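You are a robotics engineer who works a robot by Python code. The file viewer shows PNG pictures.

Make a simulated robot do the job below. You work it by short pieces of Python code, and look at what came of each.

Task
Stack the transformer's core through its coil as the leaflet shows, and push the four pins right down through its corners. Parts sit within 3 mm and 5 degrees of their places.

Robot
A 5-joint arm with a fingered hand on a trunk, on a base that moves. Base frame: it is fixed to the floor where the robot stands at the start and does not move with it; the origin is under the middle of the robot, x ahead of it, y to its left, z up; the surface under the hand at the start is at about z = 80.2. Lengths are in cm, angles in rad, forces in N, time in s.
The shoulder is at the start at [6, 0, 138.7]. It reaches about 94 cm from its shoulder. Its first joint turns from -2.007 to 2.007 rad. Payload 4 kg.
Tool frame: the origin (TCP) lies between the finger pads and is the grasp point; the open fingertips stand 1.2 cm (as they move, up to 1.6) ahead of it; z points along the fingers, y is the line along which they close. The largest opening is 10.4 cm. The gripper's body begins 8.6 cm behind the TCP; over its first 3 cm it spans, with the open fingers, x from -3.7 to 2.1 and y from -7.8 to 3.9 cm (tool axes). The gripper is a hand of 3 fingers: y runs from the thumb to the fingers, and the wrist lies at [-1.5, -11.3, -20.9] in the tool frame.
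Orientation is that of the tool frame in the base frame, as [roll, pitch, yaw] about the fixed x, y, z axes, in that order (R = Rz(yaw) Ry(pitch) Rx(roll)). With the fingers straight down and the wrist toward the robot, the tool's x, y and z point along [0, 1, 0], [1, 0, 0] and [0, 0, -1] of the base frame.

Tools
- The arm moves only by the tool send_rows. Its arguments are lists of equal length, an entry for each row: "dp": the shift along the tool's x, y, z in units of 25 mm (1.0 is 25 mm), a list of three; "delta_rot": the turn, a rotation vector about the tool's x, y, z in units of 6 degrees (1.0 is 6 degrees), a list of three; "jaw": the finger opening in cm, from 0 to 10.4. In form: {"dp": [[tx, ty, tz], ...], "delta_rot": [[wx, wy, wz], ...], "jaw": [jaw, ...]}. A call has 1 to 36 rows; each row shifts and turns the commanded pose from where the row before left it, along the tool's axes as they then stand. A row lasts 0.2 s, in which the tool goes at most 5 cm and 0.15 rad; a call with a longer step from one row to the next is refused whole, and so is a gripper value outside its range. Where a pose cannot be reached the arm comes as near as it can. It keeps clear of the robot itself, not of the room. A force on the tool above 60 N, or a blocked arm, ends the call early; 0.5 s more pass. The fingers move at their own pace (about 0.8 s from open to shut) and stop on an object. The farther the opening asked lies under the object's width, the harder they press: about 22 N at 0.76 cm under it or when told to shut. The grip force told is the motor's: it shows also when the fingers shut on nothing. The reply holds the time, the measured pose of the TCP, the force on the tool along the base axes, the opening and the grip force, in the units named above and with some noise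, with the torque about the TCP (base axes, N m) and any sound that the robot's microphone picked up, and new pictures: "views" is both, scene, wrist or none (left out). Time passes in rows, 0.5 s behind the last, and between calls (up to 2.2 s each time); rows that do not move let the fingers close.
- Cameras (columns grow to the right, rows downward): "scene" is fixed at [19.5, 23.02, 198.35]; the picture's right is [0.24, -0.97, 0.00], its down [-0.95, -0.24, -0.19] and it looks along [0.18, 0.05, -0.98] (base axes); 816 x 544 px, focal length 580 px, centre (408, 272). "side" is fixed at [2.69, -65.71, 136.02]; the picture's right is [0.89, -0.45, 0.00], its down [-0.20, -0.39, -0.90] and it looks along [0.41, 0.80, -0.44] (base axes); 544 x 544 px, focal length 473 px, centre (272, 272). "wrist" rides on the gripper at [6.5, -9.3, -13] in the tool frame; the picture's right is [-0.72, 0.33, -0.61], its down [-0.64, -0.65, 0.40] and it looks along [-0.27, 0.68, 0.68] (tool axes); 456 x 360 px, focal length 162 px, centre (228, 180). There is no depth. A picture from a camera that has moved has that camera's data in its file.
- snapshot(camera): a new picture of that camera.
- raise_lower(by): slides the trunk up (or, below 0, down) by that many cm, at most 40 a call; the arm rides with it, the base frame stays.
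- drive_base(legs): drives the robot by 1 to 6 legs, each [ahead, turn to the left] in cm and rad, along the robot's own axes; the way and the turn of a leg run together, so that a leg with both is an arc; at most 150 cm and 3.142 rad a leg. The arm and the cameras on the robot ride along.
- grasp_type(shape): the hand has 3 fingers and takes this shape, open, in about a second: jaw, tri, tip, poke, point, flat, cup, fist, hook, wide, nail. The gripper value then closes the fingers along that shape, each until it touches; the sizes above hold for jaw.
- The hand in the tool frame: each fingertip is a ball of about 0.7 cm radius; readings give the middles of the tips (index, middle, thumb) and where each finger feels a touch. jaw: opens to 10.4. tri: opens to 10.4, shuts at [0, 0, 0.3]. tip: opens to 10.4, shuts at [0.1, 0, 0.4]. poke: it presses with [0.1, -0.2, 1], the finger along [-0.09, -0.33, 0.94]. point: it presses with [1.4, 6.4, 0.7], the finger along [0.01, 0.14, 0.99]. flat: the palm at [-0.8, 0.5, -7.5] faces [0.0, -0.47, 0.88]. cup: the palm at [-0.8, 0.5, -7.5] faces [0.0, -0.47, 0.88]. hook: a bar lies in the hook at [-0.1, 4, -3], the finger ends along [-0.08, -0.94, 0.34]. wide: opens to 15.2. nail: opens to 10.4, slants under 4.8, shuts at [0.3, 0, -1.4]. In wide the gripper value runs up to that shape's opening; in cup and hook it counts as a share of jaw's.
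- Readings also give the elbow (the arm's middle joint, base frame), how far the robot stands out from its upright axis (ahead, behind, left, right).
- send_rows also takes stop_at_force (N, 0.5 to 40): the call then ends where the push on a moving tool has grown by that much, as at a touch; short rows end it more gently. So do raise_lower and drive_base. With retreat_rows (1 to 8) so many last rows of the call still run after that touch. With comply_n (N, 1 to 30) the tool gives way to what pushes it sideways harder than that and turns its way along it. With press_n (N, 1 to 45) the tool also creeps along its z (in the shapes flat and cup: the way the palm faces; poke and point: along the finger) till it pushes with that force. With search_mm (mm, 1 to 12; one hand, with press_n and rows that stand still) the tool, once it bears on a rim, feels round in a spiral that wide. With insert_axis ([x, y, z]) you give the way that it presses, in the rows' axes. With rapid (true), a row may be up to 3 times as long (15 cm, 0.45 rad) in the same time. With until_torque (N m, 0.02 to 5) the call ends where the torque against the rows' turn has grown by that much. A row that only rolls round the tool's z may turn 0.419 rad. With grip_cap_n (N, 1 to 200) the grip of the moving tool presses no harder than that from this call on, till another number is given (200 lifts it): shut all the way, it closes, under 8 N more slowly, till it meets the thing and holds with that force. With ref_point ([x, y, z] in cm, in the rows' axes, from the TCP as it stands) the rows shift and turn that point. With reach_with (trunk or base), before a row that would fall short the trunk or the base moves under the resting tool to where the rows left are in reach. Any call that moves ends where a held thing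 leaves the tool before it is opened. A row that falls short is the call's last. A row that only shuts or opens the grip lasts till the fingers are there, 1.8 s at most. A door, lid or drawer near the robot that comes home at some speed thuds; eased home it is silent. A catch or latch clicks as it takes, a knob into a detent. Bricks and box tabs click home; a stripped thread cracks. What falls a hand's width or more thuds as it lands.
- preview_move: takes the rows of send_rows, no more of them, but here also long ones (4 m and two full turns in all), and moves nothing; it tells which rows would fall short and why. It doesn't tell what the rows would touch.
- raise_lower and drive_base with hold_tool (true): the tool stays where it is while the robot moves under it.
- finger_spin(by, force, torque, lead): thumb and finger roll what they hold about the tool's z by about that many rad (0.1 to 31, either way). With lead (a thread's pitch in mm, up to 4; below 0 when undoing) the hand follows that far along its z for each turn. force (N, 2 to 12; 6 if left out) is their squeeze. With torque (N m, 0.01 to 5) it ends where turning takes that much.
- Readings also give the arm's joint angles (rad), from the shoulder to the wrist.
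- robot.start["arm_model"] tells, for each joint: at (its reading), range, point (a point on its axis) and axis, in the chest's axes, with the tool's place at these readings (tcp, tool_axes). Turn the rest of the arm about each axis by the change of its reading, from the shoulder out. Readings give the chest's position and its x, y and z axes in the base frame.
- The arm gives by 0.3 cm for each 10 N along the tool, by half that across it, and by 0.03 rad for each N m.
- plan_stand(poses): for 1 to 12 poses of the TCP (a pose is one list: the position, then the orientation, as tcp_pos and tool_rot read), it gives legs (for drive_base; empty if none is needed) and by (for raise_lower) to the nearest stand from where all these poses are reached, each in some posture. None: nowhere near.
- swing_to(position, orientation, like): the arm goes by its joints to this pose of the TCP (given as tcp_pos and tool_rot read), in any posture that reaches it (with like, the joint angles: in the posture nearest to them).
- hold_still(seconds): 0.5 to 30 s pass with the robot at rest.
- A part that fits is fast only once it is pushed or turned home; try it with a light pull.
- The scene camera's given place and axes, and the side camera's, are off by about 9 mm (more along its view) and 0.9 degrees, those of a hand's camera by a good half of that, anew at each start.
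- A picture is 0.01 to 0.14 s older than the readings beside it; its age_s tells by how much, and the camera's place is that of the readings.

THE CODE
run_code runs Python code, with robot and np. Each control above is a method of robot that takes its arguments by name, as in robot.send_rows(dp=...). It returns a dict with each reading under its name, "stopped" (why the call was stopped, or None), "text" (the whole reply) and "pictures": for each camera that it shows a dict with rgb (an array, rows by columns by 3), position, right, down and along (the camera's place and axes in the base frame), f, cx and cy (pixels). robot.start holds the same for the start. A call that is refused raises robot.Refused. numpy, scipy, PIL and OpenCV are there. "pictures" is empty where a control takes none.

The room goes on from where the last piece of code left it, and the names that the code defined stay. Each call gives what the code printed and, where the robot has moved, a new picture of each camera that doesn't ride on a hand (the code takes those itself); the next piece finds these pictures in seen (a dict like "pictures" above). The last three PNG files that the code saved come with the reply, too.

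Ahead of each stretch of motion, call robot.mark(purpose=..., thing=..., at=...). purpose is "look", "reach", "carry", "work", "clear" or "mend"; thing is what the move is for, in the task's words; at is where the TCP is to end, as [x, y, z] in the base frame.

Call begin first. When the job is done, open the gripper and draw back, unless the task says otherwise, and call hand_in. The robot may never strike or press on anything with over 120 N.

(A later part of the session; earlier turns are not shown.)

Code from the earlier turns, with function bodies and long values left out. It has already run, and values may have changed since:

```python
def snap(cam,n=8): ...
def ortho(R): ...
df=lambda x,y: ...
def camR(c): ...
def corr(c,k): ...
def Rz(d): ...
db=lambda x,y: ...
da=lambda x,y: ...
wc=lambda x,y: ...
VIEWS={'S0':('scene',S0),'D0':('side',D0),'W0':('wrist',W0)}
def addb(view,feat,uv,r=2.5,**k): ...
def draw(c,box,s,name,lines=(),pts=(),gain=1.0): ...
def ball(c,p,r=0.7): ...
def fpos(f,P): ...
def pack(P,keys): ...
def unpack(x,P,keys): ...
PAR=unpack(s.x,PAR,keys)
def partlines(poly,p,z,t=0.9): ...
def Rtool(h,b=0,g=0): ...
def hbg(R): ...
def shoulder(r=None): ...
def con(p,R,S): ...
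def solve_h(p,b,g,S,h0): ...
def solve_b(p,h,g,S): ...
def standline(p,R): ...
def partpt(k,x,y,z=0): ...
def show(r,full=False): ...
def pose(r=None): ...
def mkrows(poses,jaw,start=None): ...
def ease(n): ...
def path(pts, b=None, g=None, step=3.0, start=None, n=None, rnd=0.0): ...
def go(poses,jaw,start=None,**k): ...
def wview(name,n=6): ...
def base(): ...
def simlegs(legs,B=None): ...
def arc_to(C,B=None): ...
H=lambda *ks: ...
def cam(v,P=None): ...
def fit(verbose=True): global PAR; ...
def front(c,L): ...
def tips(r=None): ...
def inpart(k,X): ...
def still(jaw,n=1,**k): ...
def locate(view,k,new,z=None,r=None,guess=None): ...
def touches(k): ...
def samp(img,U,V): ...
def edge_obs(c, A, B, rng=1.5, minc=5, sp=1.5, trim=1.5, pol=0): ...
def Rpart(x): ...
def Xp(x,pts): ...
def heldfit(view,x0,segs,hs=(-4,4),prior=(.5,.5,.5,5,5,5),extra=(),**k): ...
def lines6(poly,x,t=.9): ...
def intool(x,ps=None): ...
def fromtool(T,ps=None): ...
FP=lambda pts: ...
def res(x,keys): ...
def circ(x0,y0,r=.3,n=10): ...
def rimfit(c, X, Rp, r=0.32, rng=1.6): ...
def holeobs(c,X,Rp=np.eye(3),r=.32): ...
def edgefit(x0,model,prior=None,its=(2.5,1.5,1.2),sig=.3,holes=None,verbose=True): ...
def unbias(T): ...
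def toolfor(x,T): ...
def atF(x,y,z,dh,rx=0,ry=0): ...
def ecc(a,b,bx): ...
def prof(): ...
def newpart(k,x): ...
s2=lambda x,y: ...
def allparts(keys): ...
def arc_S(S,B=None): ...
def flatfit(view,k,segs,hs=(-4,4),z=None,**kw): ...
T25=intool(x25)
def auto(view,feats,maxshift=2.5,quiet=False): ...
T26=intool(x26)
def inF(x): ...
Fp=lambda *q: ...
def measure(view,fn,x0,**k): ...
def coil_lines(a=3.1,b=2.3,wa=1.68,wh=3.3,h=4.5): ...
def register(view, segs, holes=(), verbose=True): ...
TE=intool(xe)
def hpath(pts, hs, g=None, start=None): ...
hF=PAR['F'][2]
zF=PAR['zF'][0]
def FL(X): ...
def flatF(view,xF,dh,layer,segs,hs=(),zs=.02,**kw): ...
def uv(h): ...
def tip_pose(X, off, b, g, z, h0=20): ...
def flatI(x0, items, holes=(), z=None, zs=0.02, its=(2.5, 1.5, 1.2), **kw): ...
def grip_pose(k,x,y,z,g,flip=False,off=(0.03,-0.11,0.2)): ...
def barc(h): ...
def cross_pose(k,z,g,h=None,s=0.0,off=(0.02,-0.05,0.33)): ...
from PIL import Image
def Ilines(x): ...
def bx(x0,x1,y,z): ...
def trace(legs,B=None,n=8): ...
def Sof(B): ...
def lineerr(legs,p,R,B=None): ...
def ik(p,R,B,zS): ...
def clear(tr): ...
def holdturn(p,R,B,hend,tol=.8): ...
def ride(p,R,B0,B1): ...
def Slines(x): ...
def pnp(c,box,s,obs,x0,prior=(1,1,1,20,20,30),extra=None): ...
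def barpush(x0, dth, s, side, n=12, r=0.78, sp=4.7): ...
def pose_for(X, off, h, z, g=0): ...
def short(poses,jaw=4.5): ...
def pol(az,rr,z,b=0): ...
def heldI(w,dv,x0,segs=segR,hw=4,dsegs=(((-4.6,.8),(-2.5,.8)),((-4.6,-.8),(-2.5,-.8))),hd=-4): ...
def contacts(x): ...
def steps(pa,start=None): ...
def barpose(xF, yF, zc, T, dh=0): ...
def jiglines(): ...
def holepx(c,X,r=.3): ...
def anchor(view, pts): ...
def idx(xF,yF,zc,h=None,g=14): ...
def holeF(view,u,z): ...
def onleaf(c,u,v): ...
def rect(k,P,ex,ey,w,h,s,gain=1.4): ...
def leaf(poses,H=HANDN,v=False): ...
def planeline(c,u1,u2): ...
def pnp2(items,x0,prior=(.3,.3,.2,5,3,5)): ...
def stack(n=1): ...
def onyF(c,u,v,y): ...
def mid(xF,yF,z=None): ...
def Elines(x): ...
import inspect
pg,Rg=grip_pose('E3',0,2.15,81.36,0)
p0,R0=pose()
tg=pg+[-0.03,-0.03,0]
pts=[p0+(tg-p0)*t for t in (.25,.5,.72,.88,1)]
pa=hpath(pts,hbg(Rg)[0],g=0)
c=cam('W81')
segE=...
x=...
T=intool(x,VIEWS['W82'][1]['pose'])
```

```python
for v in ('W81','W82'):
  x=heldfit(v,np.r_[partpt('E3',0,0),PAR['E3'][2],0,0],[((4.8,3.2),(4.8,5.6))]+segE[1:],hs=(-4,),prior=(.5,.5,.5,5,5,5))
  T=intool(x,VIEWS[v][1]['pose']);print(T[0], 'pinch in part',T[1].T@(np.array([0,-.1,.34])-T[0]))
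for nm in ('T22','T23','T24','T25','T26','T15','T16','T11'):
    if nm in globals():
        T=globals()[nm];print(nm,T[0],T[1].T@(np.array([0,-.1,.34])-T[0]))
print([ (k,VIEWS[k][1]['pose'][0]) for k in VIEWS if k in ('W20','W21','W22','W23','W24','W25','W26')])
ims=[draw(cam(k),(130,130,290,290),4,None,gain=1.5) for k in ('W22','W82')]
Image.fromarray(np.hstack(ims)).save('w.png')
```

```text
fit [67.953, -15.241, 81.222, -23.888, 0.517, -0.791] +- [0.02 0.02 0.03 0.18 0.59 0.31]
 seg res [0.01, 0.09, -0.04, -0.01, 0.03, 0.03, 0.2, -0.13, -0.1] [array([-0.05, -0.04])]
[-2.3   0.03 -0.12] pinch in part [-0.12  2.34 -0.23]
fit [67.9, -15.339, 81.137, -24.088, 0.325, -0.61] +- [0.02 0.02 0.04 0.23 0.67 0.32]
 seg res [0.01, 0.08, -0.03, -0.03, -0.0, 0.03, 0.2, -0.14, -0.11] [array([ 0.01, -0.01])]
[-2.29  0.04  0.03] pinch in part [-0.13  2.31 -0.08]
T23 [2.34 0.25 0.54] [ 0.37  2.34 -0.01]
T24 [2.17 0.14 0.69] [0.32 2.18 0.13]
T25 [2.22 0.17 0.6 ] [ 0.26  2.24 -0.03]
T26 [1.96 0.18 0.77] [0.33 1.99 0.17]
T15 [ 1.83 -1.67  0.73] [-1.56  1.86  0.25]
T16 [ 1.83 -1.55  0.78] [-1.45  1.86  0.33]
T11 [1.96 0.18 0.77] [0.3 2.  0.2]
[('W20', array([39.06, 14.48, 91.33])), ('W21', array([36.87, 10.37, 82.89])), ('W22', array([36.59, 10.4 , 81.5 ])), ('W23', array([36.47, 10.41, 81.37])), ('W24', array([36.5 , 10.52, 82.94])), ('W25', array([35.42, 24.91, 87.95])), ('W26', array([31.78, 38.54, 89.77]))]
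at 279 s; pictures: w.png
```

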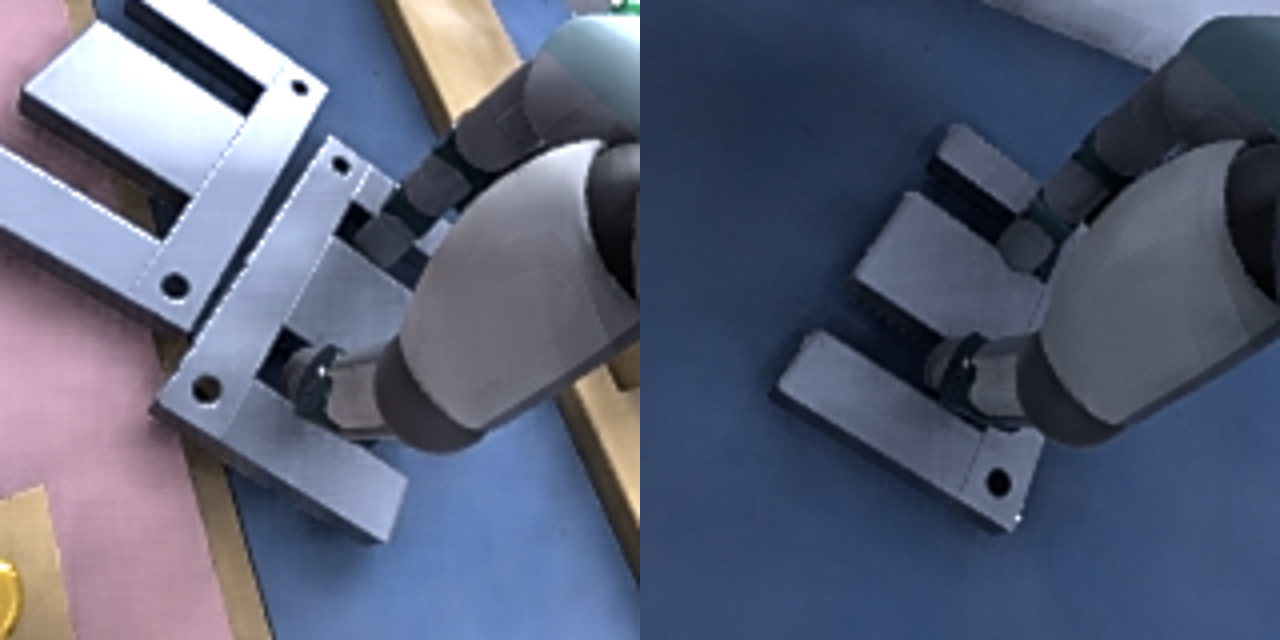

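```python
robot.mark(purpose='carry',thing='E plate of the core',at=[31.0,35.9,85.5])
p0,R0=pose()
pa=path([p0+[-.3,.15,1.8]],b=6,g=0,n=5)
r=go(pa,2.3)
wview('W83')
x=heldfit('W83',fromtool(T if False else intool(x,VIEWS['W82'][1]['pose'])),[((4.8,3.2),(4.8,5.6))]+segE[1:],hs=(-4,),prior=(.5,.5,.5,5,8,5),its=(4,2.5,1.5))
T83=intool(x,VIEWS['W83'][1]['pose']);print(T83[0], 'pinch in part',T83[1].T@(np.array([0,-.1,.34])-T83[0]))
draw(cam('W83'),(100,100,300,300),5,'w.png',lines=Elines(x),pts=list(tips()),gain=1.5)
```

```text
stop: None | t 280.2 tcp [68.49, -13.21, 83.07] hbg [-24.34   6.02  -0.03] F [0.4, -0.7, -4.1] T [0.0, 0.01, 0.01] open 2.73 grip 12.0
   q [-0.012, 1.595, 0.0, 1.602, 0.0, -0.71, 0.173] base [16.96, -0.32, -0.299] S [ 22.53  -1.73 144.03] tips [[0.08, 2.03, 0.45], [-0.88, -0.31, -5.82], [0.07, -2.13, 0.3]] {'touch': [[0.16, 1.6, 0.4], None, [-0.02, -1.6, 0.31]], "joints allow a turn about the tool's z of": [0.0, 0.0]}
   err pos [-0.01 -0.11 -0.14] rot(deg) [ 0.   -0.04  0.13] con 0.0019
fit [67.827, -15.028, 82.811, -23.154, -0.864, -0.087] +- [0.02 0.02 0.03 0.17 0.6  0.33]
 seg res [-0.01, -0.04, 0.03, -0.01, -0.0, 0.01, 0.15, -0.12, -0.11] [array([-0.01, -0.08])]
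[-1.95  0.15  0.05] pinch in part [-0.2   1.97 -0.05]
at 280 s; pictures: scene, side, w.png
```

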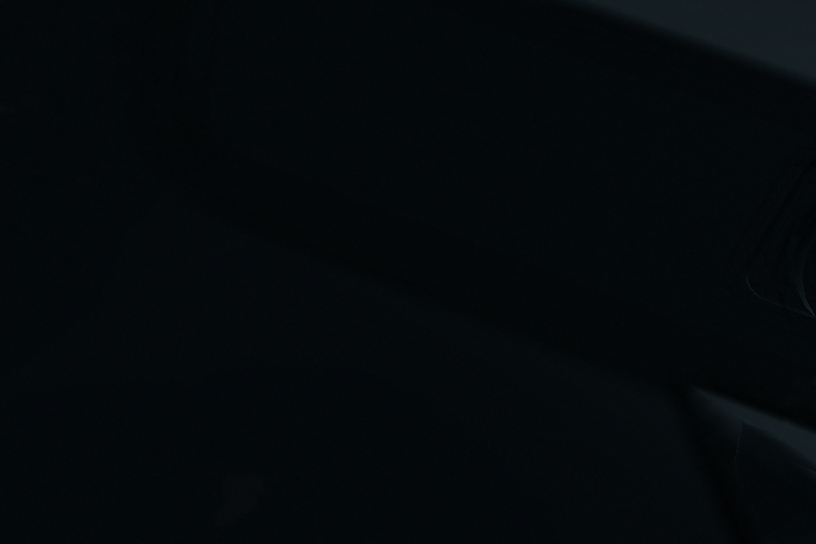

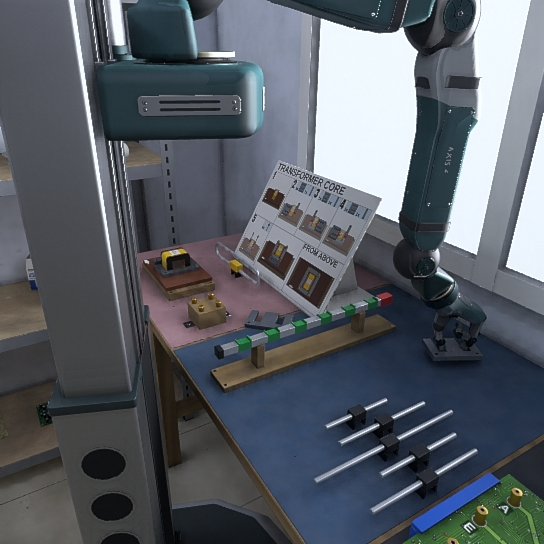

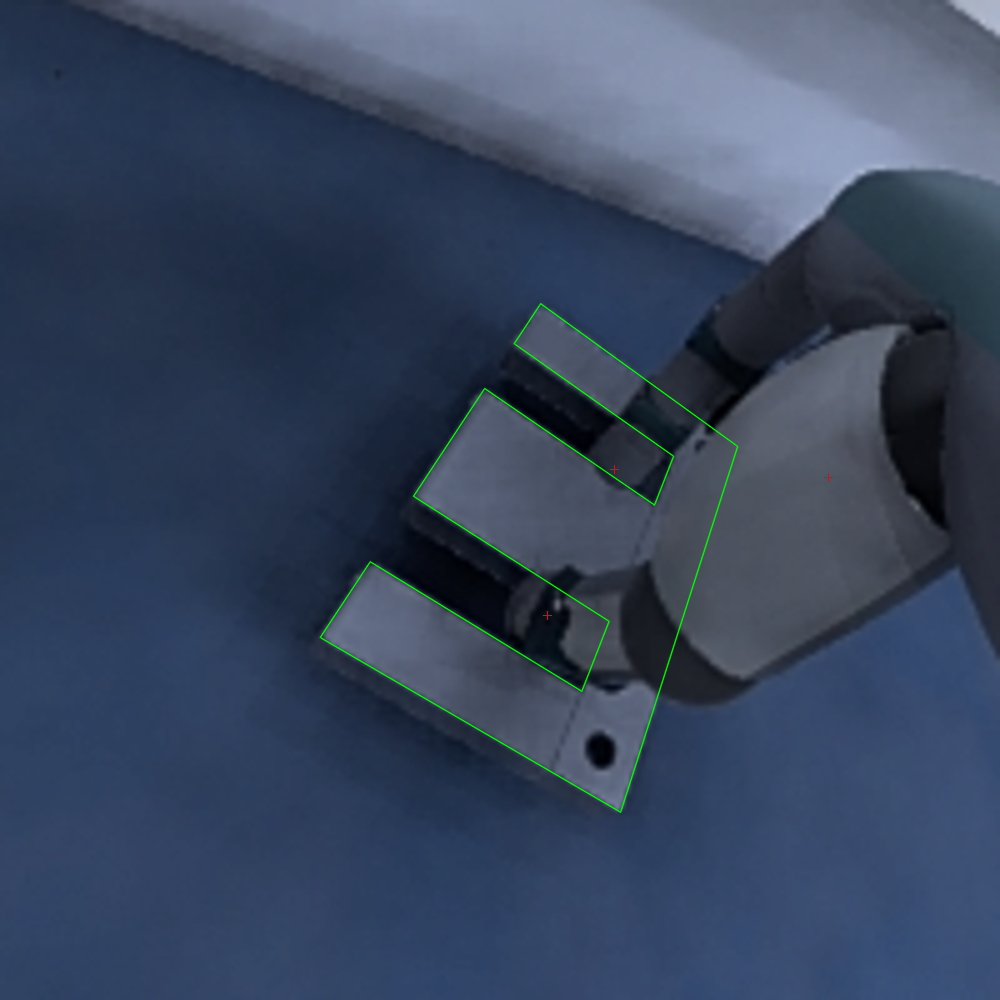

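```python
ps=[robot.snapshot(camera='wrist') for i in range(6)]
for q in ps: print(q.keys() if q is ps[0] else '', q['pictures']['wrist']['position'],q['pictures']['wrist']['along'],q.get('tcp_pos'),q.get('time'))
A=[];Bm=[]
for k,(cn,c) in VIEWS.items():
    if cn=='wrist' and 'pose' in c:
        p,R=c['pose'];A.append(R.T@(np.array(c['position'])-p));Bm.append(R.T@np.array([c['right'],c['down'],c['along']]).T)
A=np.array(A);Bm=np.array(Bm);print(len(A),np.median(A,0),A.std(0),np.median(Bm,0).round(4).tolist(),Bm.std(0))
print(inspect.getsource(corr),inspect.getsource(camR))
```

```text
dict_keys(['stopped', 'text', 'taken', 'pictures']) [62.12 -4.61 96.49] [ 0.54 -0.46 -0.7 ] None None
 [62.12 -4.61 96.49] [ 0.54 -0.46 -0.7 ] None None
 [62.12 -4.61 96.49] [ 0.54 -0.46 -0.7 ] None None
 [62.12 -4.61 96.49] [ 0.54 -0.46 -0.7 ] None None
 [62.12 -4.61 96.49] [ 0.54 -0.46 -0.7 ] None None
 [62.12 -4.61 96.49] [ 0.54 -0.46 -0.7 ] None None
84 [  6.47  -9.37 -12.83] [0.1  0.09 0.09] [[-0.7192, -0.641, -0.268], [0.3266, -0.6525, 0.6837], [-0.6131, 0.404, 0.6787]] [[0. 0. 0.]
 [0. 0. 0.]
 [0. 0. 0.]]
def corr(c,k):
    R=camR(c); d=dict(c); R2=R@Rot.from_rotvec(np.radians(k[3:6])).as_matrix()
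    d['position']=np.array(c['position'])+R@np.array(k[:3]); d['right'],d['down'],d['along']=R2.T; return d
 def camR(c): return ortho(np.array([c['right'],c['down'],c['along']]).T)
at 280 s; pictures: none, as the robot has not moved
```

```python
CM=np.mean(A,0);CR=ortho(np.mean(Bm,0));print(CM)
def posec(c):
    R=camR(c)@CR.T;return np.array(c['position'])-R@CM,R
for v in ('W79','W80','W81','W82','W83'):
    c=VIEWS[v][1];print(v,posec(c)[0],c['pose'][0],hbg(posec(c)[1]))
segEh=[((4.8,3.2),(4.8,5.6))]+segE[1:]
def heldE(v,T0,**k):
    ps=posec(VIEWS[v][1]);x=heldfit(v,fromtool(T0,ps),segEh,hs=(-4,),prior=(.5,.5,.5,5,8,5),its=(3,2,1.3),**k)
    T=intool(x,ps);print(v,'T',T[0],'pinch',T[1].T@(np.array([0,-.1,.34])-T[0]),'x',x);return x,T
for v in ('W81','W82','W83'): x,T83=heldE(v,T83,verbose=False)
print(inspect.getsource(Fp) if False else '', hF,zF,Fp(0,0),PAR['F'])
```

```text
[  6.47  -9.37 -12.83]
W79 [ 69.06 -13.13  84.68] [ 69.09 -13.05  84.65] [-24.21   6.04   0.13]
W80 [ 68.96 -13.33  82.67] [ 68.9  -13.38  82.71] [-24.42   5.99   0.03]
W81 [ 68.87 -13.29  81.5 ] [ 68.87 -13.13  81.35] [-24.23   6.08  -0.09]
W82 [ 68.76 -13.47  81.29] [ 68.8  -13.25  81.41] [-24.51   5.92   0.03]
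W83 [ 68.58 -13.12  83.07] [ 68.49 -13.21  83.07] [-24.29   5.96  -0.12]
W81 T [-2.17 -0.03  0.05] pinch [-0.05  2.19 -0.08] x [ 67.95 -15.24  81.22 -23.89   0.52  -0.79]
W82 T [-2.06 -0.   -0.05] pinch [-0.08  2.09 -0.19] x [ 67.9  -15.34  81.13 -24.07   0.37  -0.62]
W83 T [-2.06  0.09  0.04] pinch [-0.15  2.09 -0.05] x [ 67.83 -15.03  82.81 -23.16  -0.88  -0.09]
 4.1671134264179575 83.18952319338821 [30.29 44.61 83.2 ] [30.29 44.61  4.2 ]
at 280 s; pictures: none, as the robot has not moved
```

```python
EC=np.array([(-4.8,-.8,0),(4.8,-.8,0),(4.8,5.6,0),(-4.8,5.6,0),(-4.8,-.8,-1),(4.8,-.8,-1),(4.8,5.6,-1),(-4.8,5.6,-1)])
ECt=T83[0]+EC@T83[1].T
HE=np.vstack([ECt,[[0,5,-1.5],[0,5.8,-4],[-2,4,-3],[2.2,4,-9],[-3.7,4,-9],[0,-5,-2],[8,-9.3,-12]]])
leg=arc_S((-9,31));print(leg,simlegs([leg]))
B0=base();tr=trace([leg],n=12)
for hv in [(31,35.9),(30.5,34.5),(30,34),(31,34)]:
    ph=np.r_[hv,86.1];pa=path([(66,-11.5,86.5),(57,-5,91),(48,7,91),(43.5,19.5,89.5),(37,29,88),ph],b=6,g=0,n=36,rnd=6)
    p,R=pa[-1]
    out=[]
    for B_ in tr:
        q,Q=ride(p,R,B0,B_);C_=FL(q+ECt@Q.T);out.append([*FL(q)[0][:2],hbg(Q)[0],C_[:,1].max(),C_[:,2].min()])
    print(hv,steps(pa),leaf(pa,HE,True),short(pa,2.3));print(np.array(out)[::2].round(1))
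for p,R in pa: 
    C_=p+ECt@R.T
    print(p,hbg(R)[0].round(),C_[:,2].min().round(1),C_[:,1].max().round(1),C_[:,1].min().round(1),C_[:,0].max().round(1),C_[:,0].min().round(1))
print(clear(tr))
```

```text
[-48.38  -1.34] [ -8.59  36.98 -93.93]
(31, 35.9) (36, np.float64(2.41), np.float64(0.089)) (np.float64(3.4), (15, [3.471893059519637, 4.7799297942561605, 1.7173967607656746])) None
[[  0.1  -8.7  66.3  -2.8   1.6]
 [  0.2  -9.6  53.5  -3.6   1.6]
 [  0.2 -10.5  40.7  -4.7   1.6]
 [ -0.  -11.3  27.9  -6.    1.6]
 [ -0.4 -12.1  15.1  -7.6   1.6]
 [ -1.  -12.7   2.2  -9.1   1.6]
 [ -1.7 -13.2 -10.6  -8.7   1.6]]
(30.5, 34.5) (36, np.float64(2.39), np.float64(0.088)) (np.float64(3.4), (15, [3.471893059519637, 4.7799297942561605, 1.7173967607656746])) None
[[ -0.5 -10.1  66.5  -4.2   1.6]
 [ -0.7 -10.8  53.7  -4.8   1.6]
 [ -0.9 -11.4  40.8  -5.6   1.6]
 [ -1.4 -12.   28.   -6.7   1.6]
 [ -1.9 -12.4  15.2  -7.9   1.6]
 [ -2.5 -12.8   2.4  -9.2   1.6]
 [ -3.2 -12.9 -10.4  -8.4   1.6]]
(30, 34) (36, np.float64(2.39), np.float64(0.088)) (np.float64(3.4), (15, [3.471893059519637, 4.7799297942561605, 1.7173967607656746])) None
[[ -1.1 -10.6  67.   -4.6   1.6]
 [ -1.3 -11.1  54.2  -5.1   1.6]
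 [ -1.6 -11.6  41.4  -5.8   1.6]
 [ -2.1 -12.   28.6  -6.7   1.6]
 [ -2.6 -12.3  15.8  -7.8   1.6]
 [ -3.1 -12.5   2.9  -8.9   1.6]
 [ -3.7 -12.5  -9.9  -8.    1.6]]
(31, 34) (36, np.float64(2.36), np.float64(0.087)) (np.float64(3.4), (16, [3.471893059519637, 4.7799297942561605, 1.7173967607656746])) None
[[ -0.1 -10.6  65.5  -4.7   1.6]
 [ -0.3 -11.4  52.7  -5.4   1.6]
 [ -0.8 -12.1  39.9  -6.4   1.6]
 [ -1.3 -12.7  27.1  -7.5   1.6]
 [ -2.  -13.1  14.2  -8.7   1.6]
 [ -2.8 -13.4   1.4  -9.7   1.6]
 [ -3.6 -13.5 -11.4  -8.9   1.6]]
[ 68.09 -12.94  83.6 ] -24.0 82.3 -7.8 -17.5 73.9 62.6
[ 67.58 -12.59  84.26] -24.0 82.9 -7.5 -17.1 73.4 62.1
[ 66.96 -12.15  85.01] -24.0 83.7 -7.0 -16.7 72.8 61.5
[ 66.21 -11.62  85.8 ] -23.0 84.5 -6.5 -16.1 72.0 60.7
[ 65.3  -10.98  86.57] -23.0 85.2 -5.9 -15.4 71.1 59.8
[ 64.23 -10.22  87.3 ] -22.0 86.0 -5.2 -14.6 70.0 58.8
[63.02 -9.34 87.98] -21.0 86.6 -4.4 -13.7 68.8 57.6
[61.68 -8.38 88.66] -21.0 87.3 -3.5 -12.7 67.4 56.3
[60.26 -7.35 89.37] -20.0 88.0 -2.5 -11.6 66.0 54.9
[58.8  -6.24 90.05] -18.0 88.7 -1.4 -10.4 64.5 53.4
[57.33 -4.95 90.6 ] -17.0 89.3 -0.3 -9.0 63.0 52.0
[55.92 -3.44 90.9 ] -14.0 89.6 1.1 -7.3 61.5 50.6
[54.56 -1.73 90.99] -12.0 89.7 2.6 -5.4 60.0 49.4
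[53.19  0.07 91.  ] -8.0 89.7 4.2 -3.4 58.5 48.1
[51.81  1.92 91.  ] -5.0 89.7 5.8 -1.3 56.9 46.9
[50.41  3.8  91.  ] -1.0 89.7 7.4 0.9 55.3 45.6
[49.07  5.73 90.97] 3.0 89.6 9.7 2.5 54.1 44.0
[47.91  7.77 90.85] 8.0 89.5 12.1 4.2 53.2 42.6
[46.97  9.92 90.64] 13.0 89.3 14.6 6.0 52.4 41.5
[46.16 12.12 90.39] 18.0 89.0 17.1 7.9 51.7 40.5
[45.37 14.31 90.12] 23.0 88.8 19.5 9.8 51.0 39.6
[44.58 16.46 89.86] 27.0 88.5 21.9 11.7 50.2 38.7
[43.72 18.53 89.6 ] 32.0 88.3 24.1 13.5 49.3 37.8
[42.72 20.46 89.33] 36.0 88.0 26.2 15.3 48.3 36.8
[41.6  22.26 89.06] 40.0 87.7 28.1 17.0 47.1 35.7
[40.45 23.96 88.8 ] 43.0 87.5 29.9 18.6 45.9 34.6
[39.33 25.59 88.54] 47.0 87.2 31.6 20.1 44.7 33.5
[38.24 27.1  88.28] 50.0 86.9 33.1 21.6 43.5 32.5
[37.15 28.46 87.99] 53.0 86.6 34.5 22.9 42.3 31.5
[36.05 29.64 87.68] 55.0 86.3 35.6 24.1 41.1 30.5
[34.97 30.65 87.35] 58.0 86.0 36.6 25.1 39.9 29.5
[33.95 31.54 87.03] 60.0 85.7 37.5 26.0 38.8 28.5
[33.02 32.31 86.74] 62.0 85.4 38.3 26.8 37.8 27.7
[32.22 32.99 86.49] 63.0 85.1 38.9 27.5 36.9 27.0
[31.54 33.55 86.27] 64.0 84.9 39.4 28.0 36.1 26.3
[31.  34.  86.1] 66.0 84.8 39.9 28.5 35.6 25.9
[7.91 6.98]
at 280 s; pictures: scene, side
```

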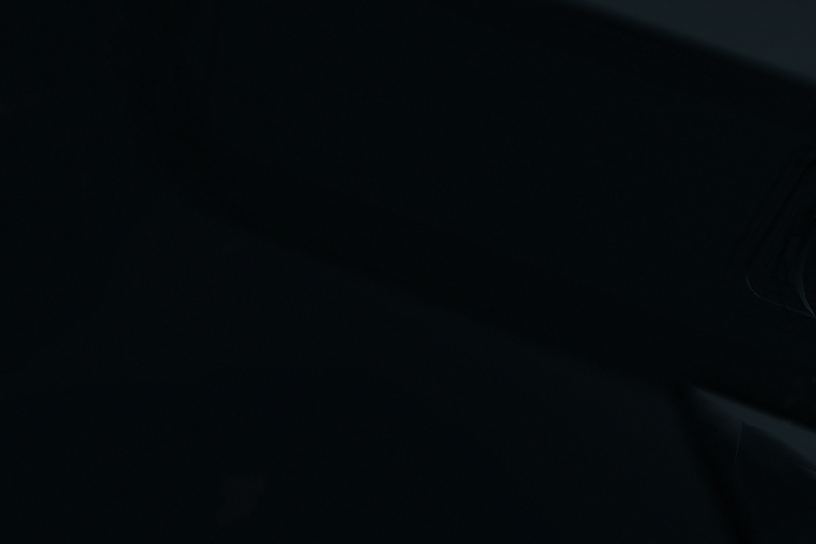

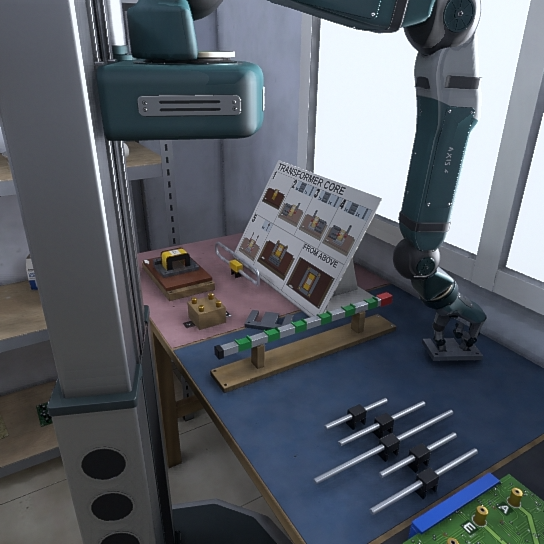

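```python
ph=np.array([31.0,35.0,86.3])
pa=path([(66,-11.5,87),(57,-5,91.5),(48,7,91.5),(43,19.5,89.8),(37,29.5,88.2),ph],b=6,g=0,n=36,rnd=6)
print(steps(pa),leaf(pa,HE,True))
robot.mark(purpose='carry',thing='E plate of the core',at=ph.tolist())
r=go(pa,2.3)
wview('W84')
x,T84=heldE('W84',T83)
draw(cam('W84'),(60,60,330,330),4,'w.png',lines=Elines(x)+stack(1),pts=list(tips()),gain=1.2)
```

```text
(36, np.float64(2.4), np.float64(0.088)) (np.float64(3.7), (15, [3.471893059519637, 4.7799297942561605, 1.7173967607656746]))
stop: None | t 287.9 tcp [31.16, 35.05, 86.17] hbg [65.96  6.02 -0.03] F [-1.1, 0.1, -2.7] T [-0.01, -0.01, 0.01] open 2.75 grip 12.7
   q [-1.585, 1.527, 0.0, 1.946, 0.0, -0.984, 0.173] base [16.96, -0.32, -0.299] S [ 22.52  -1.67 144.03] tips [[0.08, 2.03, 0.45], [-0.88, -0.31, -5.82], [0.16, -2.13, 0.39]] {'touch': [[0.08, 1.64, 0.36], None, [0.13, -1.61, 0.31]], "joints allow a turn about the tool's z of": [0.0, 0.0]}
   err pos [ 0.16  0.05 -0.13] rot(deg) [0.04 0.   0.02] con 0.0043
fit [32.893, 34.403, 85.912, 66.45, -0.658, -0.623] +- [0.02 0.03 0.05 0.31 0.93 0.4 ]
 seg res [0.08, -0.26, 0.35, -0.21, 0.08, 0.12, 0.08, -0.1, -0.16] [array([-0.82, -0.28])]
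W84 T [-2.07  0.12  0.25] pinch [-0.2   2.07  0.15] x [32.89 34.4  85.91 66.45 -0.66 -0.62]
at 288 s; pictures: scene, side, w.png
```

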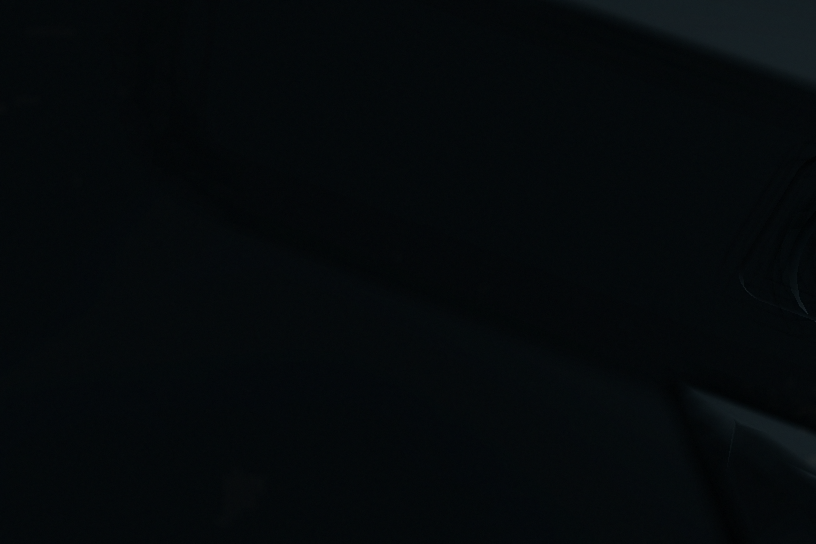

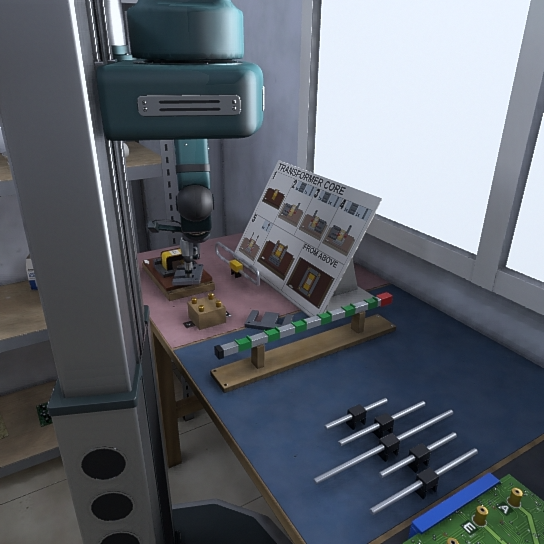

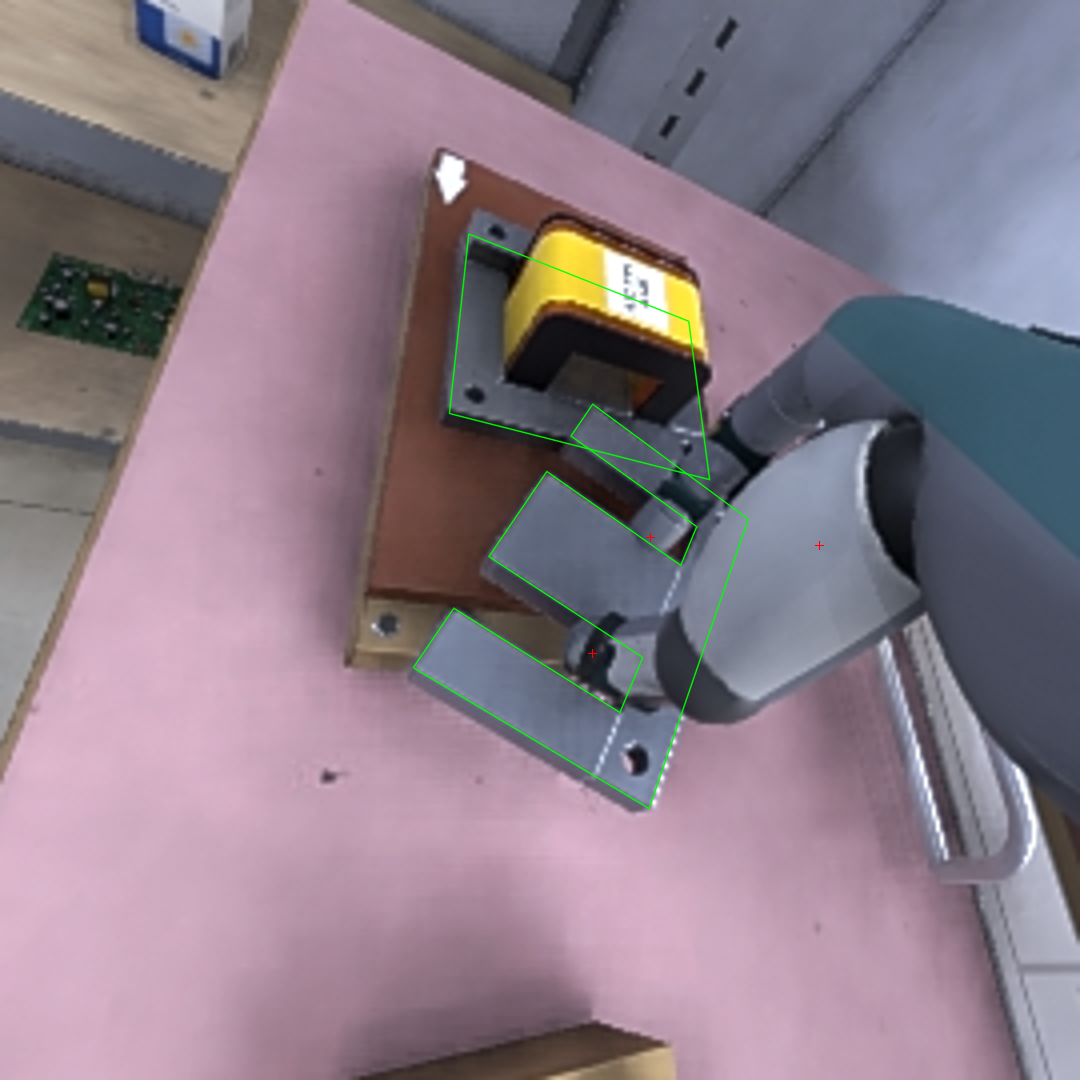

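```python
ims=[draw(cam(k),(150,145,260,275),6,None,gain=g_) for k,g_ in (('W83',2.0),('W84',1.1))]
for im in ims:
    for i in range(0,im.shape[1],60): im[:,i]=im[:,i]//2+np.array([0,100,0],np.uint8)
    for i in range(0,im.shape[0],60): im[i]=im[i]//2+np.array([0,100,0],np.uint8)
Image.fromarray(np.hstack(ims)).save('w.png')
```

```text
at 288 s; pictures: w.png
```

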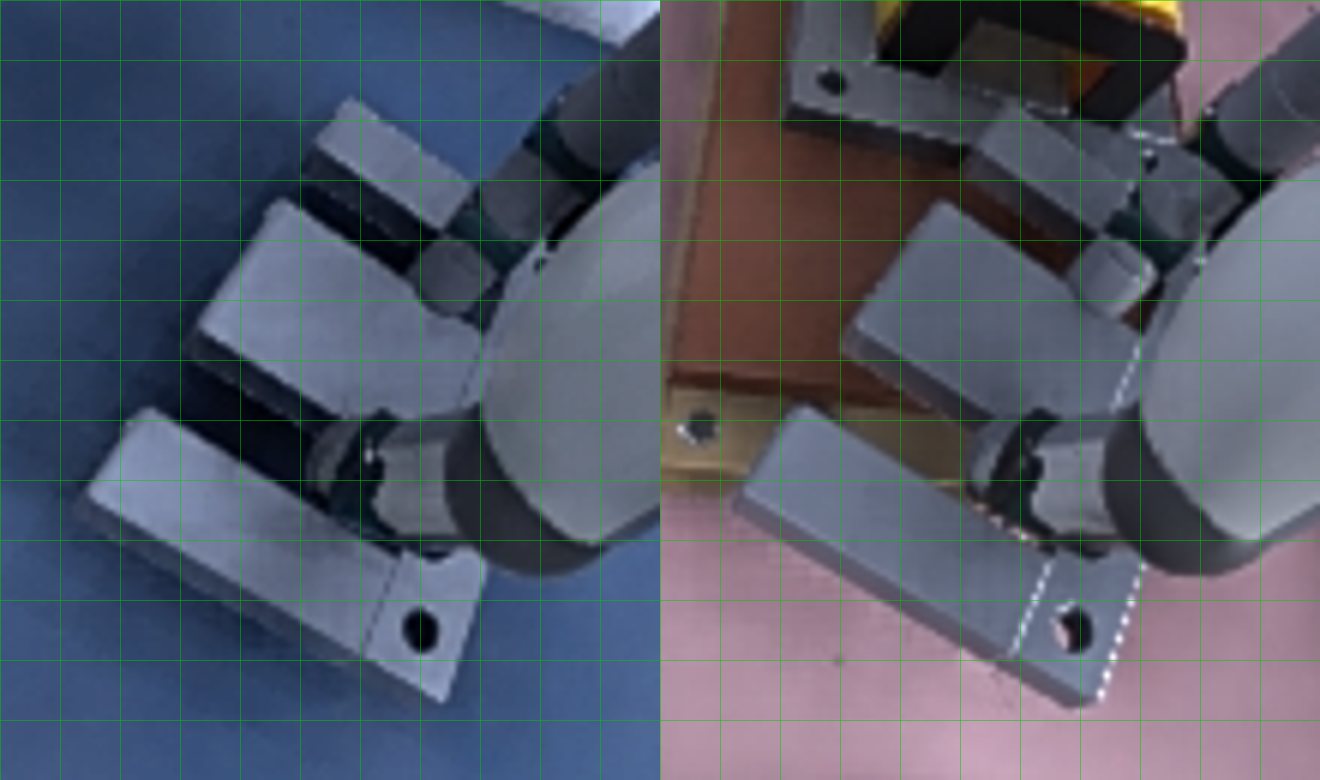

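```python
leg=arc_S((-9,31));B0=base();p,R=pose();tr=trace([leg],n=12)
out=[]
for B_ in tr:
    q,Q=ride(p,R,B0,B_);C_=FL(q+ECt@Q.T);out.append([*FL(q)[0][:2],hbg(Q)[0],C_[:,1].max(),C_[:,2].min()])
print(leg,np.array(out)[::3].round(1))
robot.mark(purpose='carry',thing='E plate of the core',at=q.round(1).tolist())
r=show(robot.drive_base(legs=[[float(leg[0]),float(leg[1])]]))
wview('W85')
def heldE(v,T0,hs=(),segs=None,**k):
    ps=posec(VIEWS[v][1]);x=heldfit(v,fromtool(T0,ps),segs or segEh,hs=hs,prior=(.3,.3,.15,5,8,3),its=(3,2,1.3),**k)
    T=intool(x,ps);print(v,'T',T[0],'pinch',T[1].T@(np.array([0,-.1,.34])-T[0]),'inF',inF(x));return x,T
def heldfit(view,x0,segs,hs=(-4,4),prior=(.5,.5,.5,5,5,5),extra=(),**k):
    c=cam(view)
    m=lambda x:[(c,*Xp(x,[a+(0,)*(3-len(a)),b+(0,)*(3-len(b))])) for a,b in segs]+[(cam(v),*Xp(x,[a+(0,)*(3-len(a)),b+(0,)*(3-len(b))])) for v,a,b in extra]
    return edgefit(np.array(x0,float),m,np.array(prior),holes=(lambda x:[(c,Xp(x,(s,0,0))[0]) for s in hs]) if hs else None,**k)
x,T85=heldE('W85',T84)
draw(cam('W85'),(60,30,330,300),4,'w.png',lines=Elines(x)+stack(1)+jiglines(),pts=list(tips()),gain=1.2)
```

```text
[-48.32  -1.34] [[  0.2  -9.6  66.   -3.7   1.6]
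 [  0.  -10.9  46.7  -4.9   1.6]
 [ -0.5 -12.   27.5  -6.8   1.6]
 [ -1.4 -12.9   8.3  -8.9   1.6]
 [ -2.6 -13.5 -10.9  -8.9   1.6]]
stop: None | t 291.5 tcp [28.98, 30.96, 86.38] hbg [-11.11   5.96  -0.09] F [-1.0, 0.5, -3.7] T [0.02, 0.0, 0.0] open 2.74 grip 13.6
   q [-1.587, 1.525, 0.0, 1.946, 0.0, -0.984, 0.173] base [-8.12, 36.71, -1.632] S [ -8.81  30.98 143.86] tips [[0.08, 2.03, 0.45], [-0.88, -0.31, -5.82], [0.16, -2.13, 0.39]] {'touch': [[0.07, 1.52, 0.34], None, [0.11, -1.59, 0.3]], 'cut short': 'leg 1'}
fit [28.705, 28.797, 86.101, -12.147, -5.296, -0.454] +- [0.03 0.02 0.05 0.19 0.86 0.37]
 seg res [0.02, 0.06, -0.53, 0.16, -0.1, 0.04, 0.04, 0.92, -0.15] 
W85 T [-2.09  0.07  0.  ] pinch [-0.21  2.12  0.08] inF [ -2.74 -15.65   2.9  -16.35  -5.3   -0.45]
at 291 s; pictures: scene, side, w.png
```

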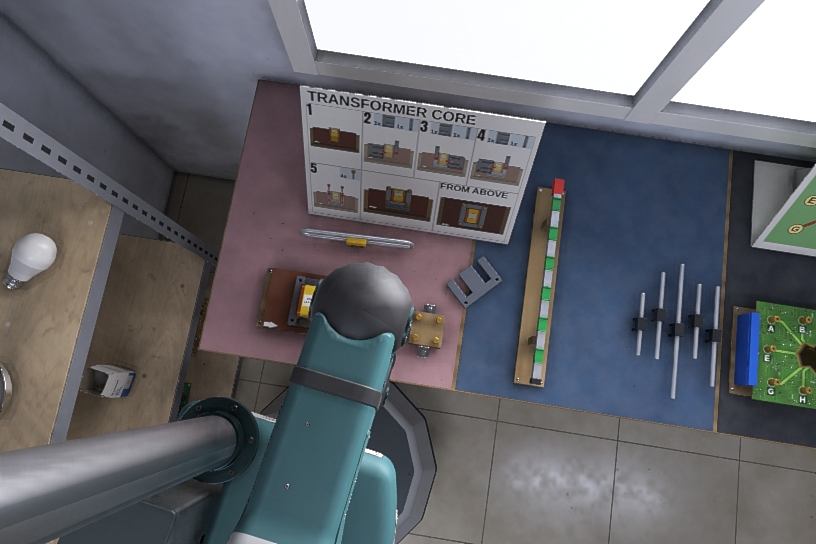

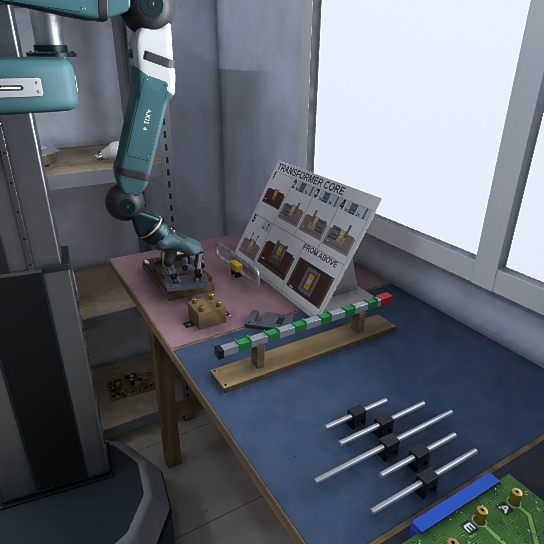

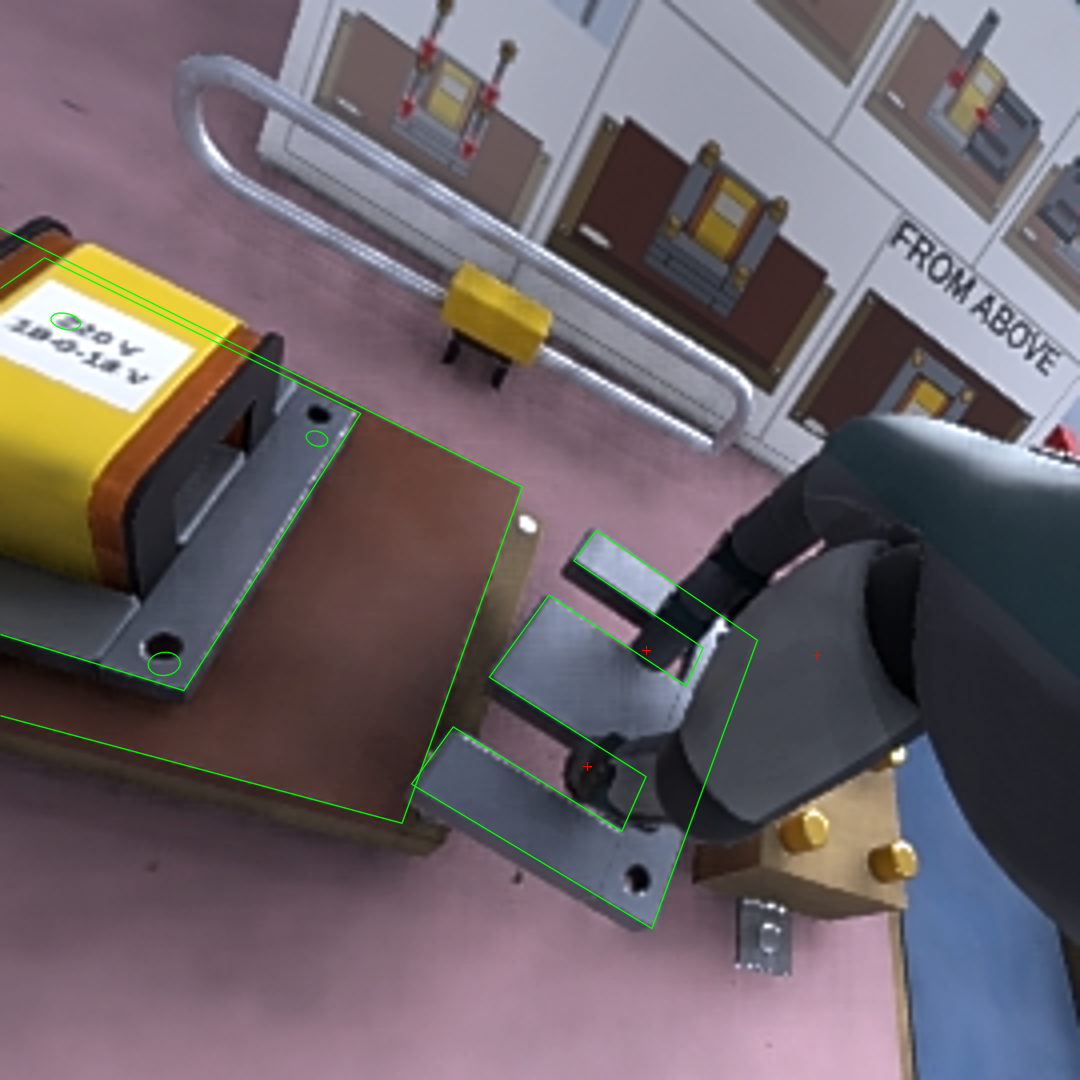

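```python
print(holeF('W85',(100.75,192),1),holeF('W85',(139.5,133.25),1))
VIEWS['D85']=('side',snap('side',10))
a=draw(cam('W85'),(150,150,260,275),6,None,lines=Elines(x),gain=1.4)
b=draw(cam('W85'),(150,150,260,275),6,None,gain=1.4)
Image.fromarray(np.hstack([a,b])).save('w.png')
draw(cam('D85'),(135,230,235,330),10,'d.png',lines=Elines(x)+stack(1),gain=1.3)
```

```text
[-4.01 -3.22  0.99] [ 4.01 -3.1   0.99]
at 291 s; pictures: w.png, d.png
```

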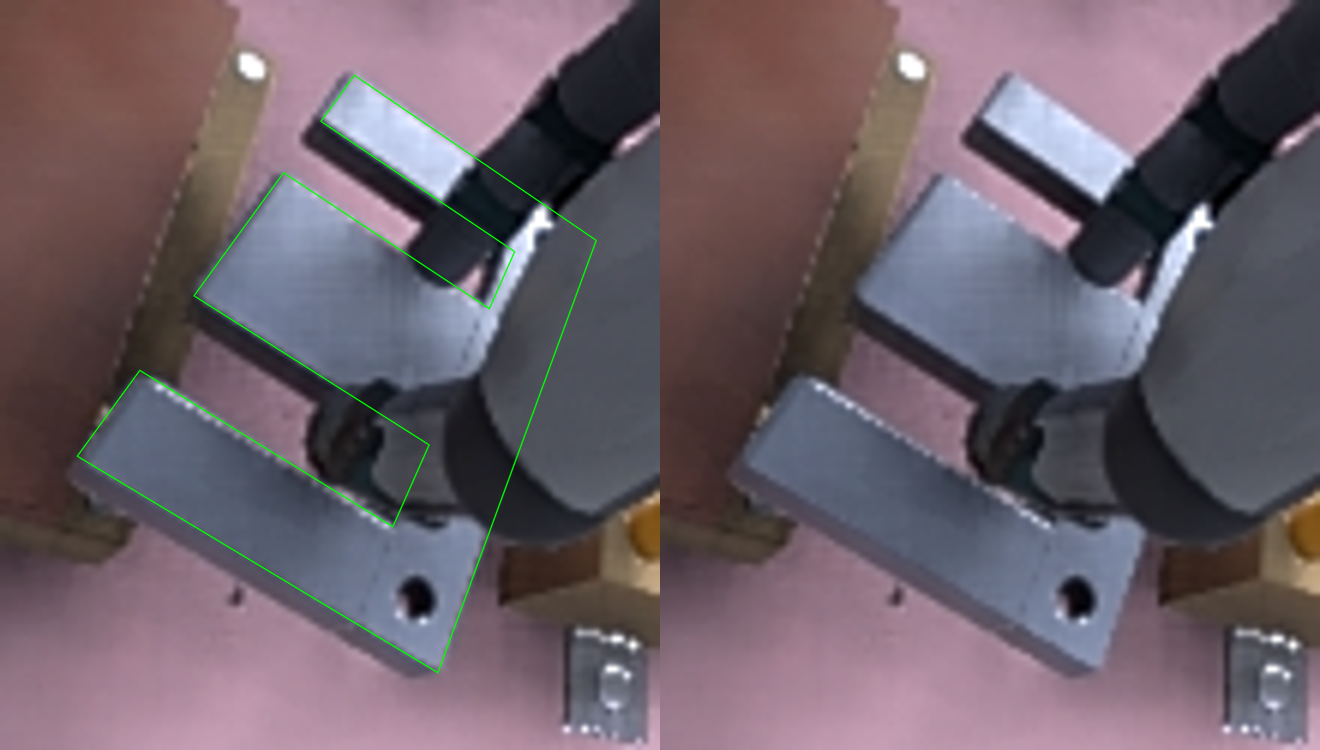

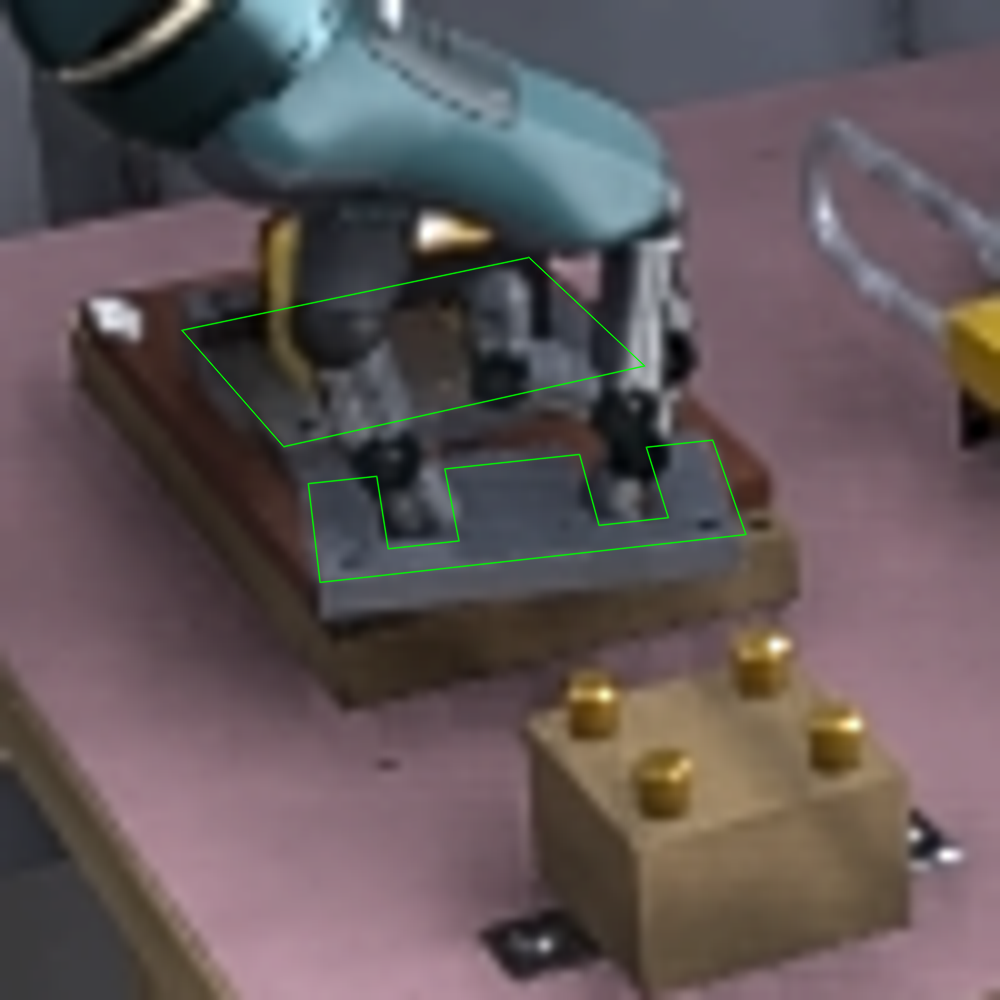

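```python
xx=fromtool(T84,posec(VIEWS['W85'][1]));xx[3]=x[3]*.5+xx[3]*.5;xx[4]=-2.0;xx[5]=-.4
TE2=intool(xx,posec(VIEWS['W85'][1]));TE2=(np.array([-2.08,.09,.12]),TE2[1]);print(TE2)
def Epose(xF,yF,zc,dh=0,T=None,sgn=0,g=0):
    # tool pose that puts the E's pinch line at height zc (top face, over zF), hole line centre at (xF,yF), yaw hF+dh
    T=T or TE2;h=hF+dh;off=T[0]+T[1]@np.array([0,2.1,0])
    X=Fp(xF,yF)+Rz(hF+dh+sgn)@np.array([0,2.1,0])
    for i in range(4):
        p,R=pose_for(X,off,h,zF+zc,g=g);x_=fromtool(T,(p,R));h+=((hF+dh+sgn-x_[3]+180)%360-180)
    return p,R
for yF in (-9,-8,-7,-6,-5.5):
    p,R=Epose(0,yF,2.3);print(p,hbg(R),inF(fromtool(TE2,(p,R))))
p1,R1=Epose(0,-8.9,2.55);h1,b1,g1=hbg(R1)
pa=path([p1],b=b1,g=0,n=10);print(steps(pa),hbg(pa[-1][1]))
robot.mark(purpose='carry',thing='E plate of the core',at=Epose(0,-5.5,2.0)[0].round(2).tolist())
r=go(pa,2.3)
wview('W86');VIEWS['D86']=('side',snap('side',10))
x=fromtool(TE2,posec(VIEWS['W86'][1]));print(inF(x))
draw(cam('W86'),(110,100,270,275),6,'w.png',lines=Elines(x)+stack(1)+coil_lines(),gain=1.3)
```

```text
(array([-2.08,  0.09,  0.12]), array([[-0.  ,  0.99,  0.14],
       [ 1.  ,  0.01, -0.01],
       [-0.01,  0.14, -0.99]]))
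[30.7 37.7 85.9] [ 4.41  2.11 -0.  ] [-0.   -8.99  2.51 -0.03 -5.97 -0.41]
[30.62 38.69 85.9 ] [ 4.42  3.07 -0.  ] [-0.   -7.99  2.47 -0.03 -5.   -0.4 ]
[30.55 39.68 85.9 ] [ 4.43  4.04 -0.  ] [-0.   -6.99  2.44 -0.03 -4.04 -0.4 ]
[30.48 40.67 85.9 ] [ 4.43  5.   -0.  ] [-0.   -6.    2.4  -0.03 -3.07 -0.4 ]
[30.44 41.17 85.9 ] [ 4.44  5.49 -0.  ] [-0.   -5.5   2.38 -0.03 -2.59 -0.39]
(10, np.float64(0.93), np.float64(0.037)) [ 4.41  2.2  -0.  ]
stop: None | t 293.8 tcp [30.66, 37.68, 86.09] hbg [4.37 2.18 0.15] F [-0.4, -0.2, -3.7] T [-0.02, -0.01, 0.01] open 2.74 grip 12.6
   q [-1.768, 1.511, 0.0, 1.887, 0.0, -0.902, 0.065] base [-8.12, 36.71, -1.632] S [ -8.82  30.97 143.86] tips [[0.08, 2.03, 0.45], [-0.88, -0.31, -5.82], [0.16, -2.13, 0.39]] {'touch': [[0.09, 1.63, 0.41], None, [0.1, -1.62, 0.33]], "joints allow a turn about the tool's z of": [0.0, 0.0]}
   err pos [-0.03 -0.12 -0.06] rot(deg) [-0.04  0.15 -0.04] con 0.0013
[ 0.05 -8.97  2.71 -0.18 -5.86 -0.19]
at 294 s; pictures: scene, side, w.png
```

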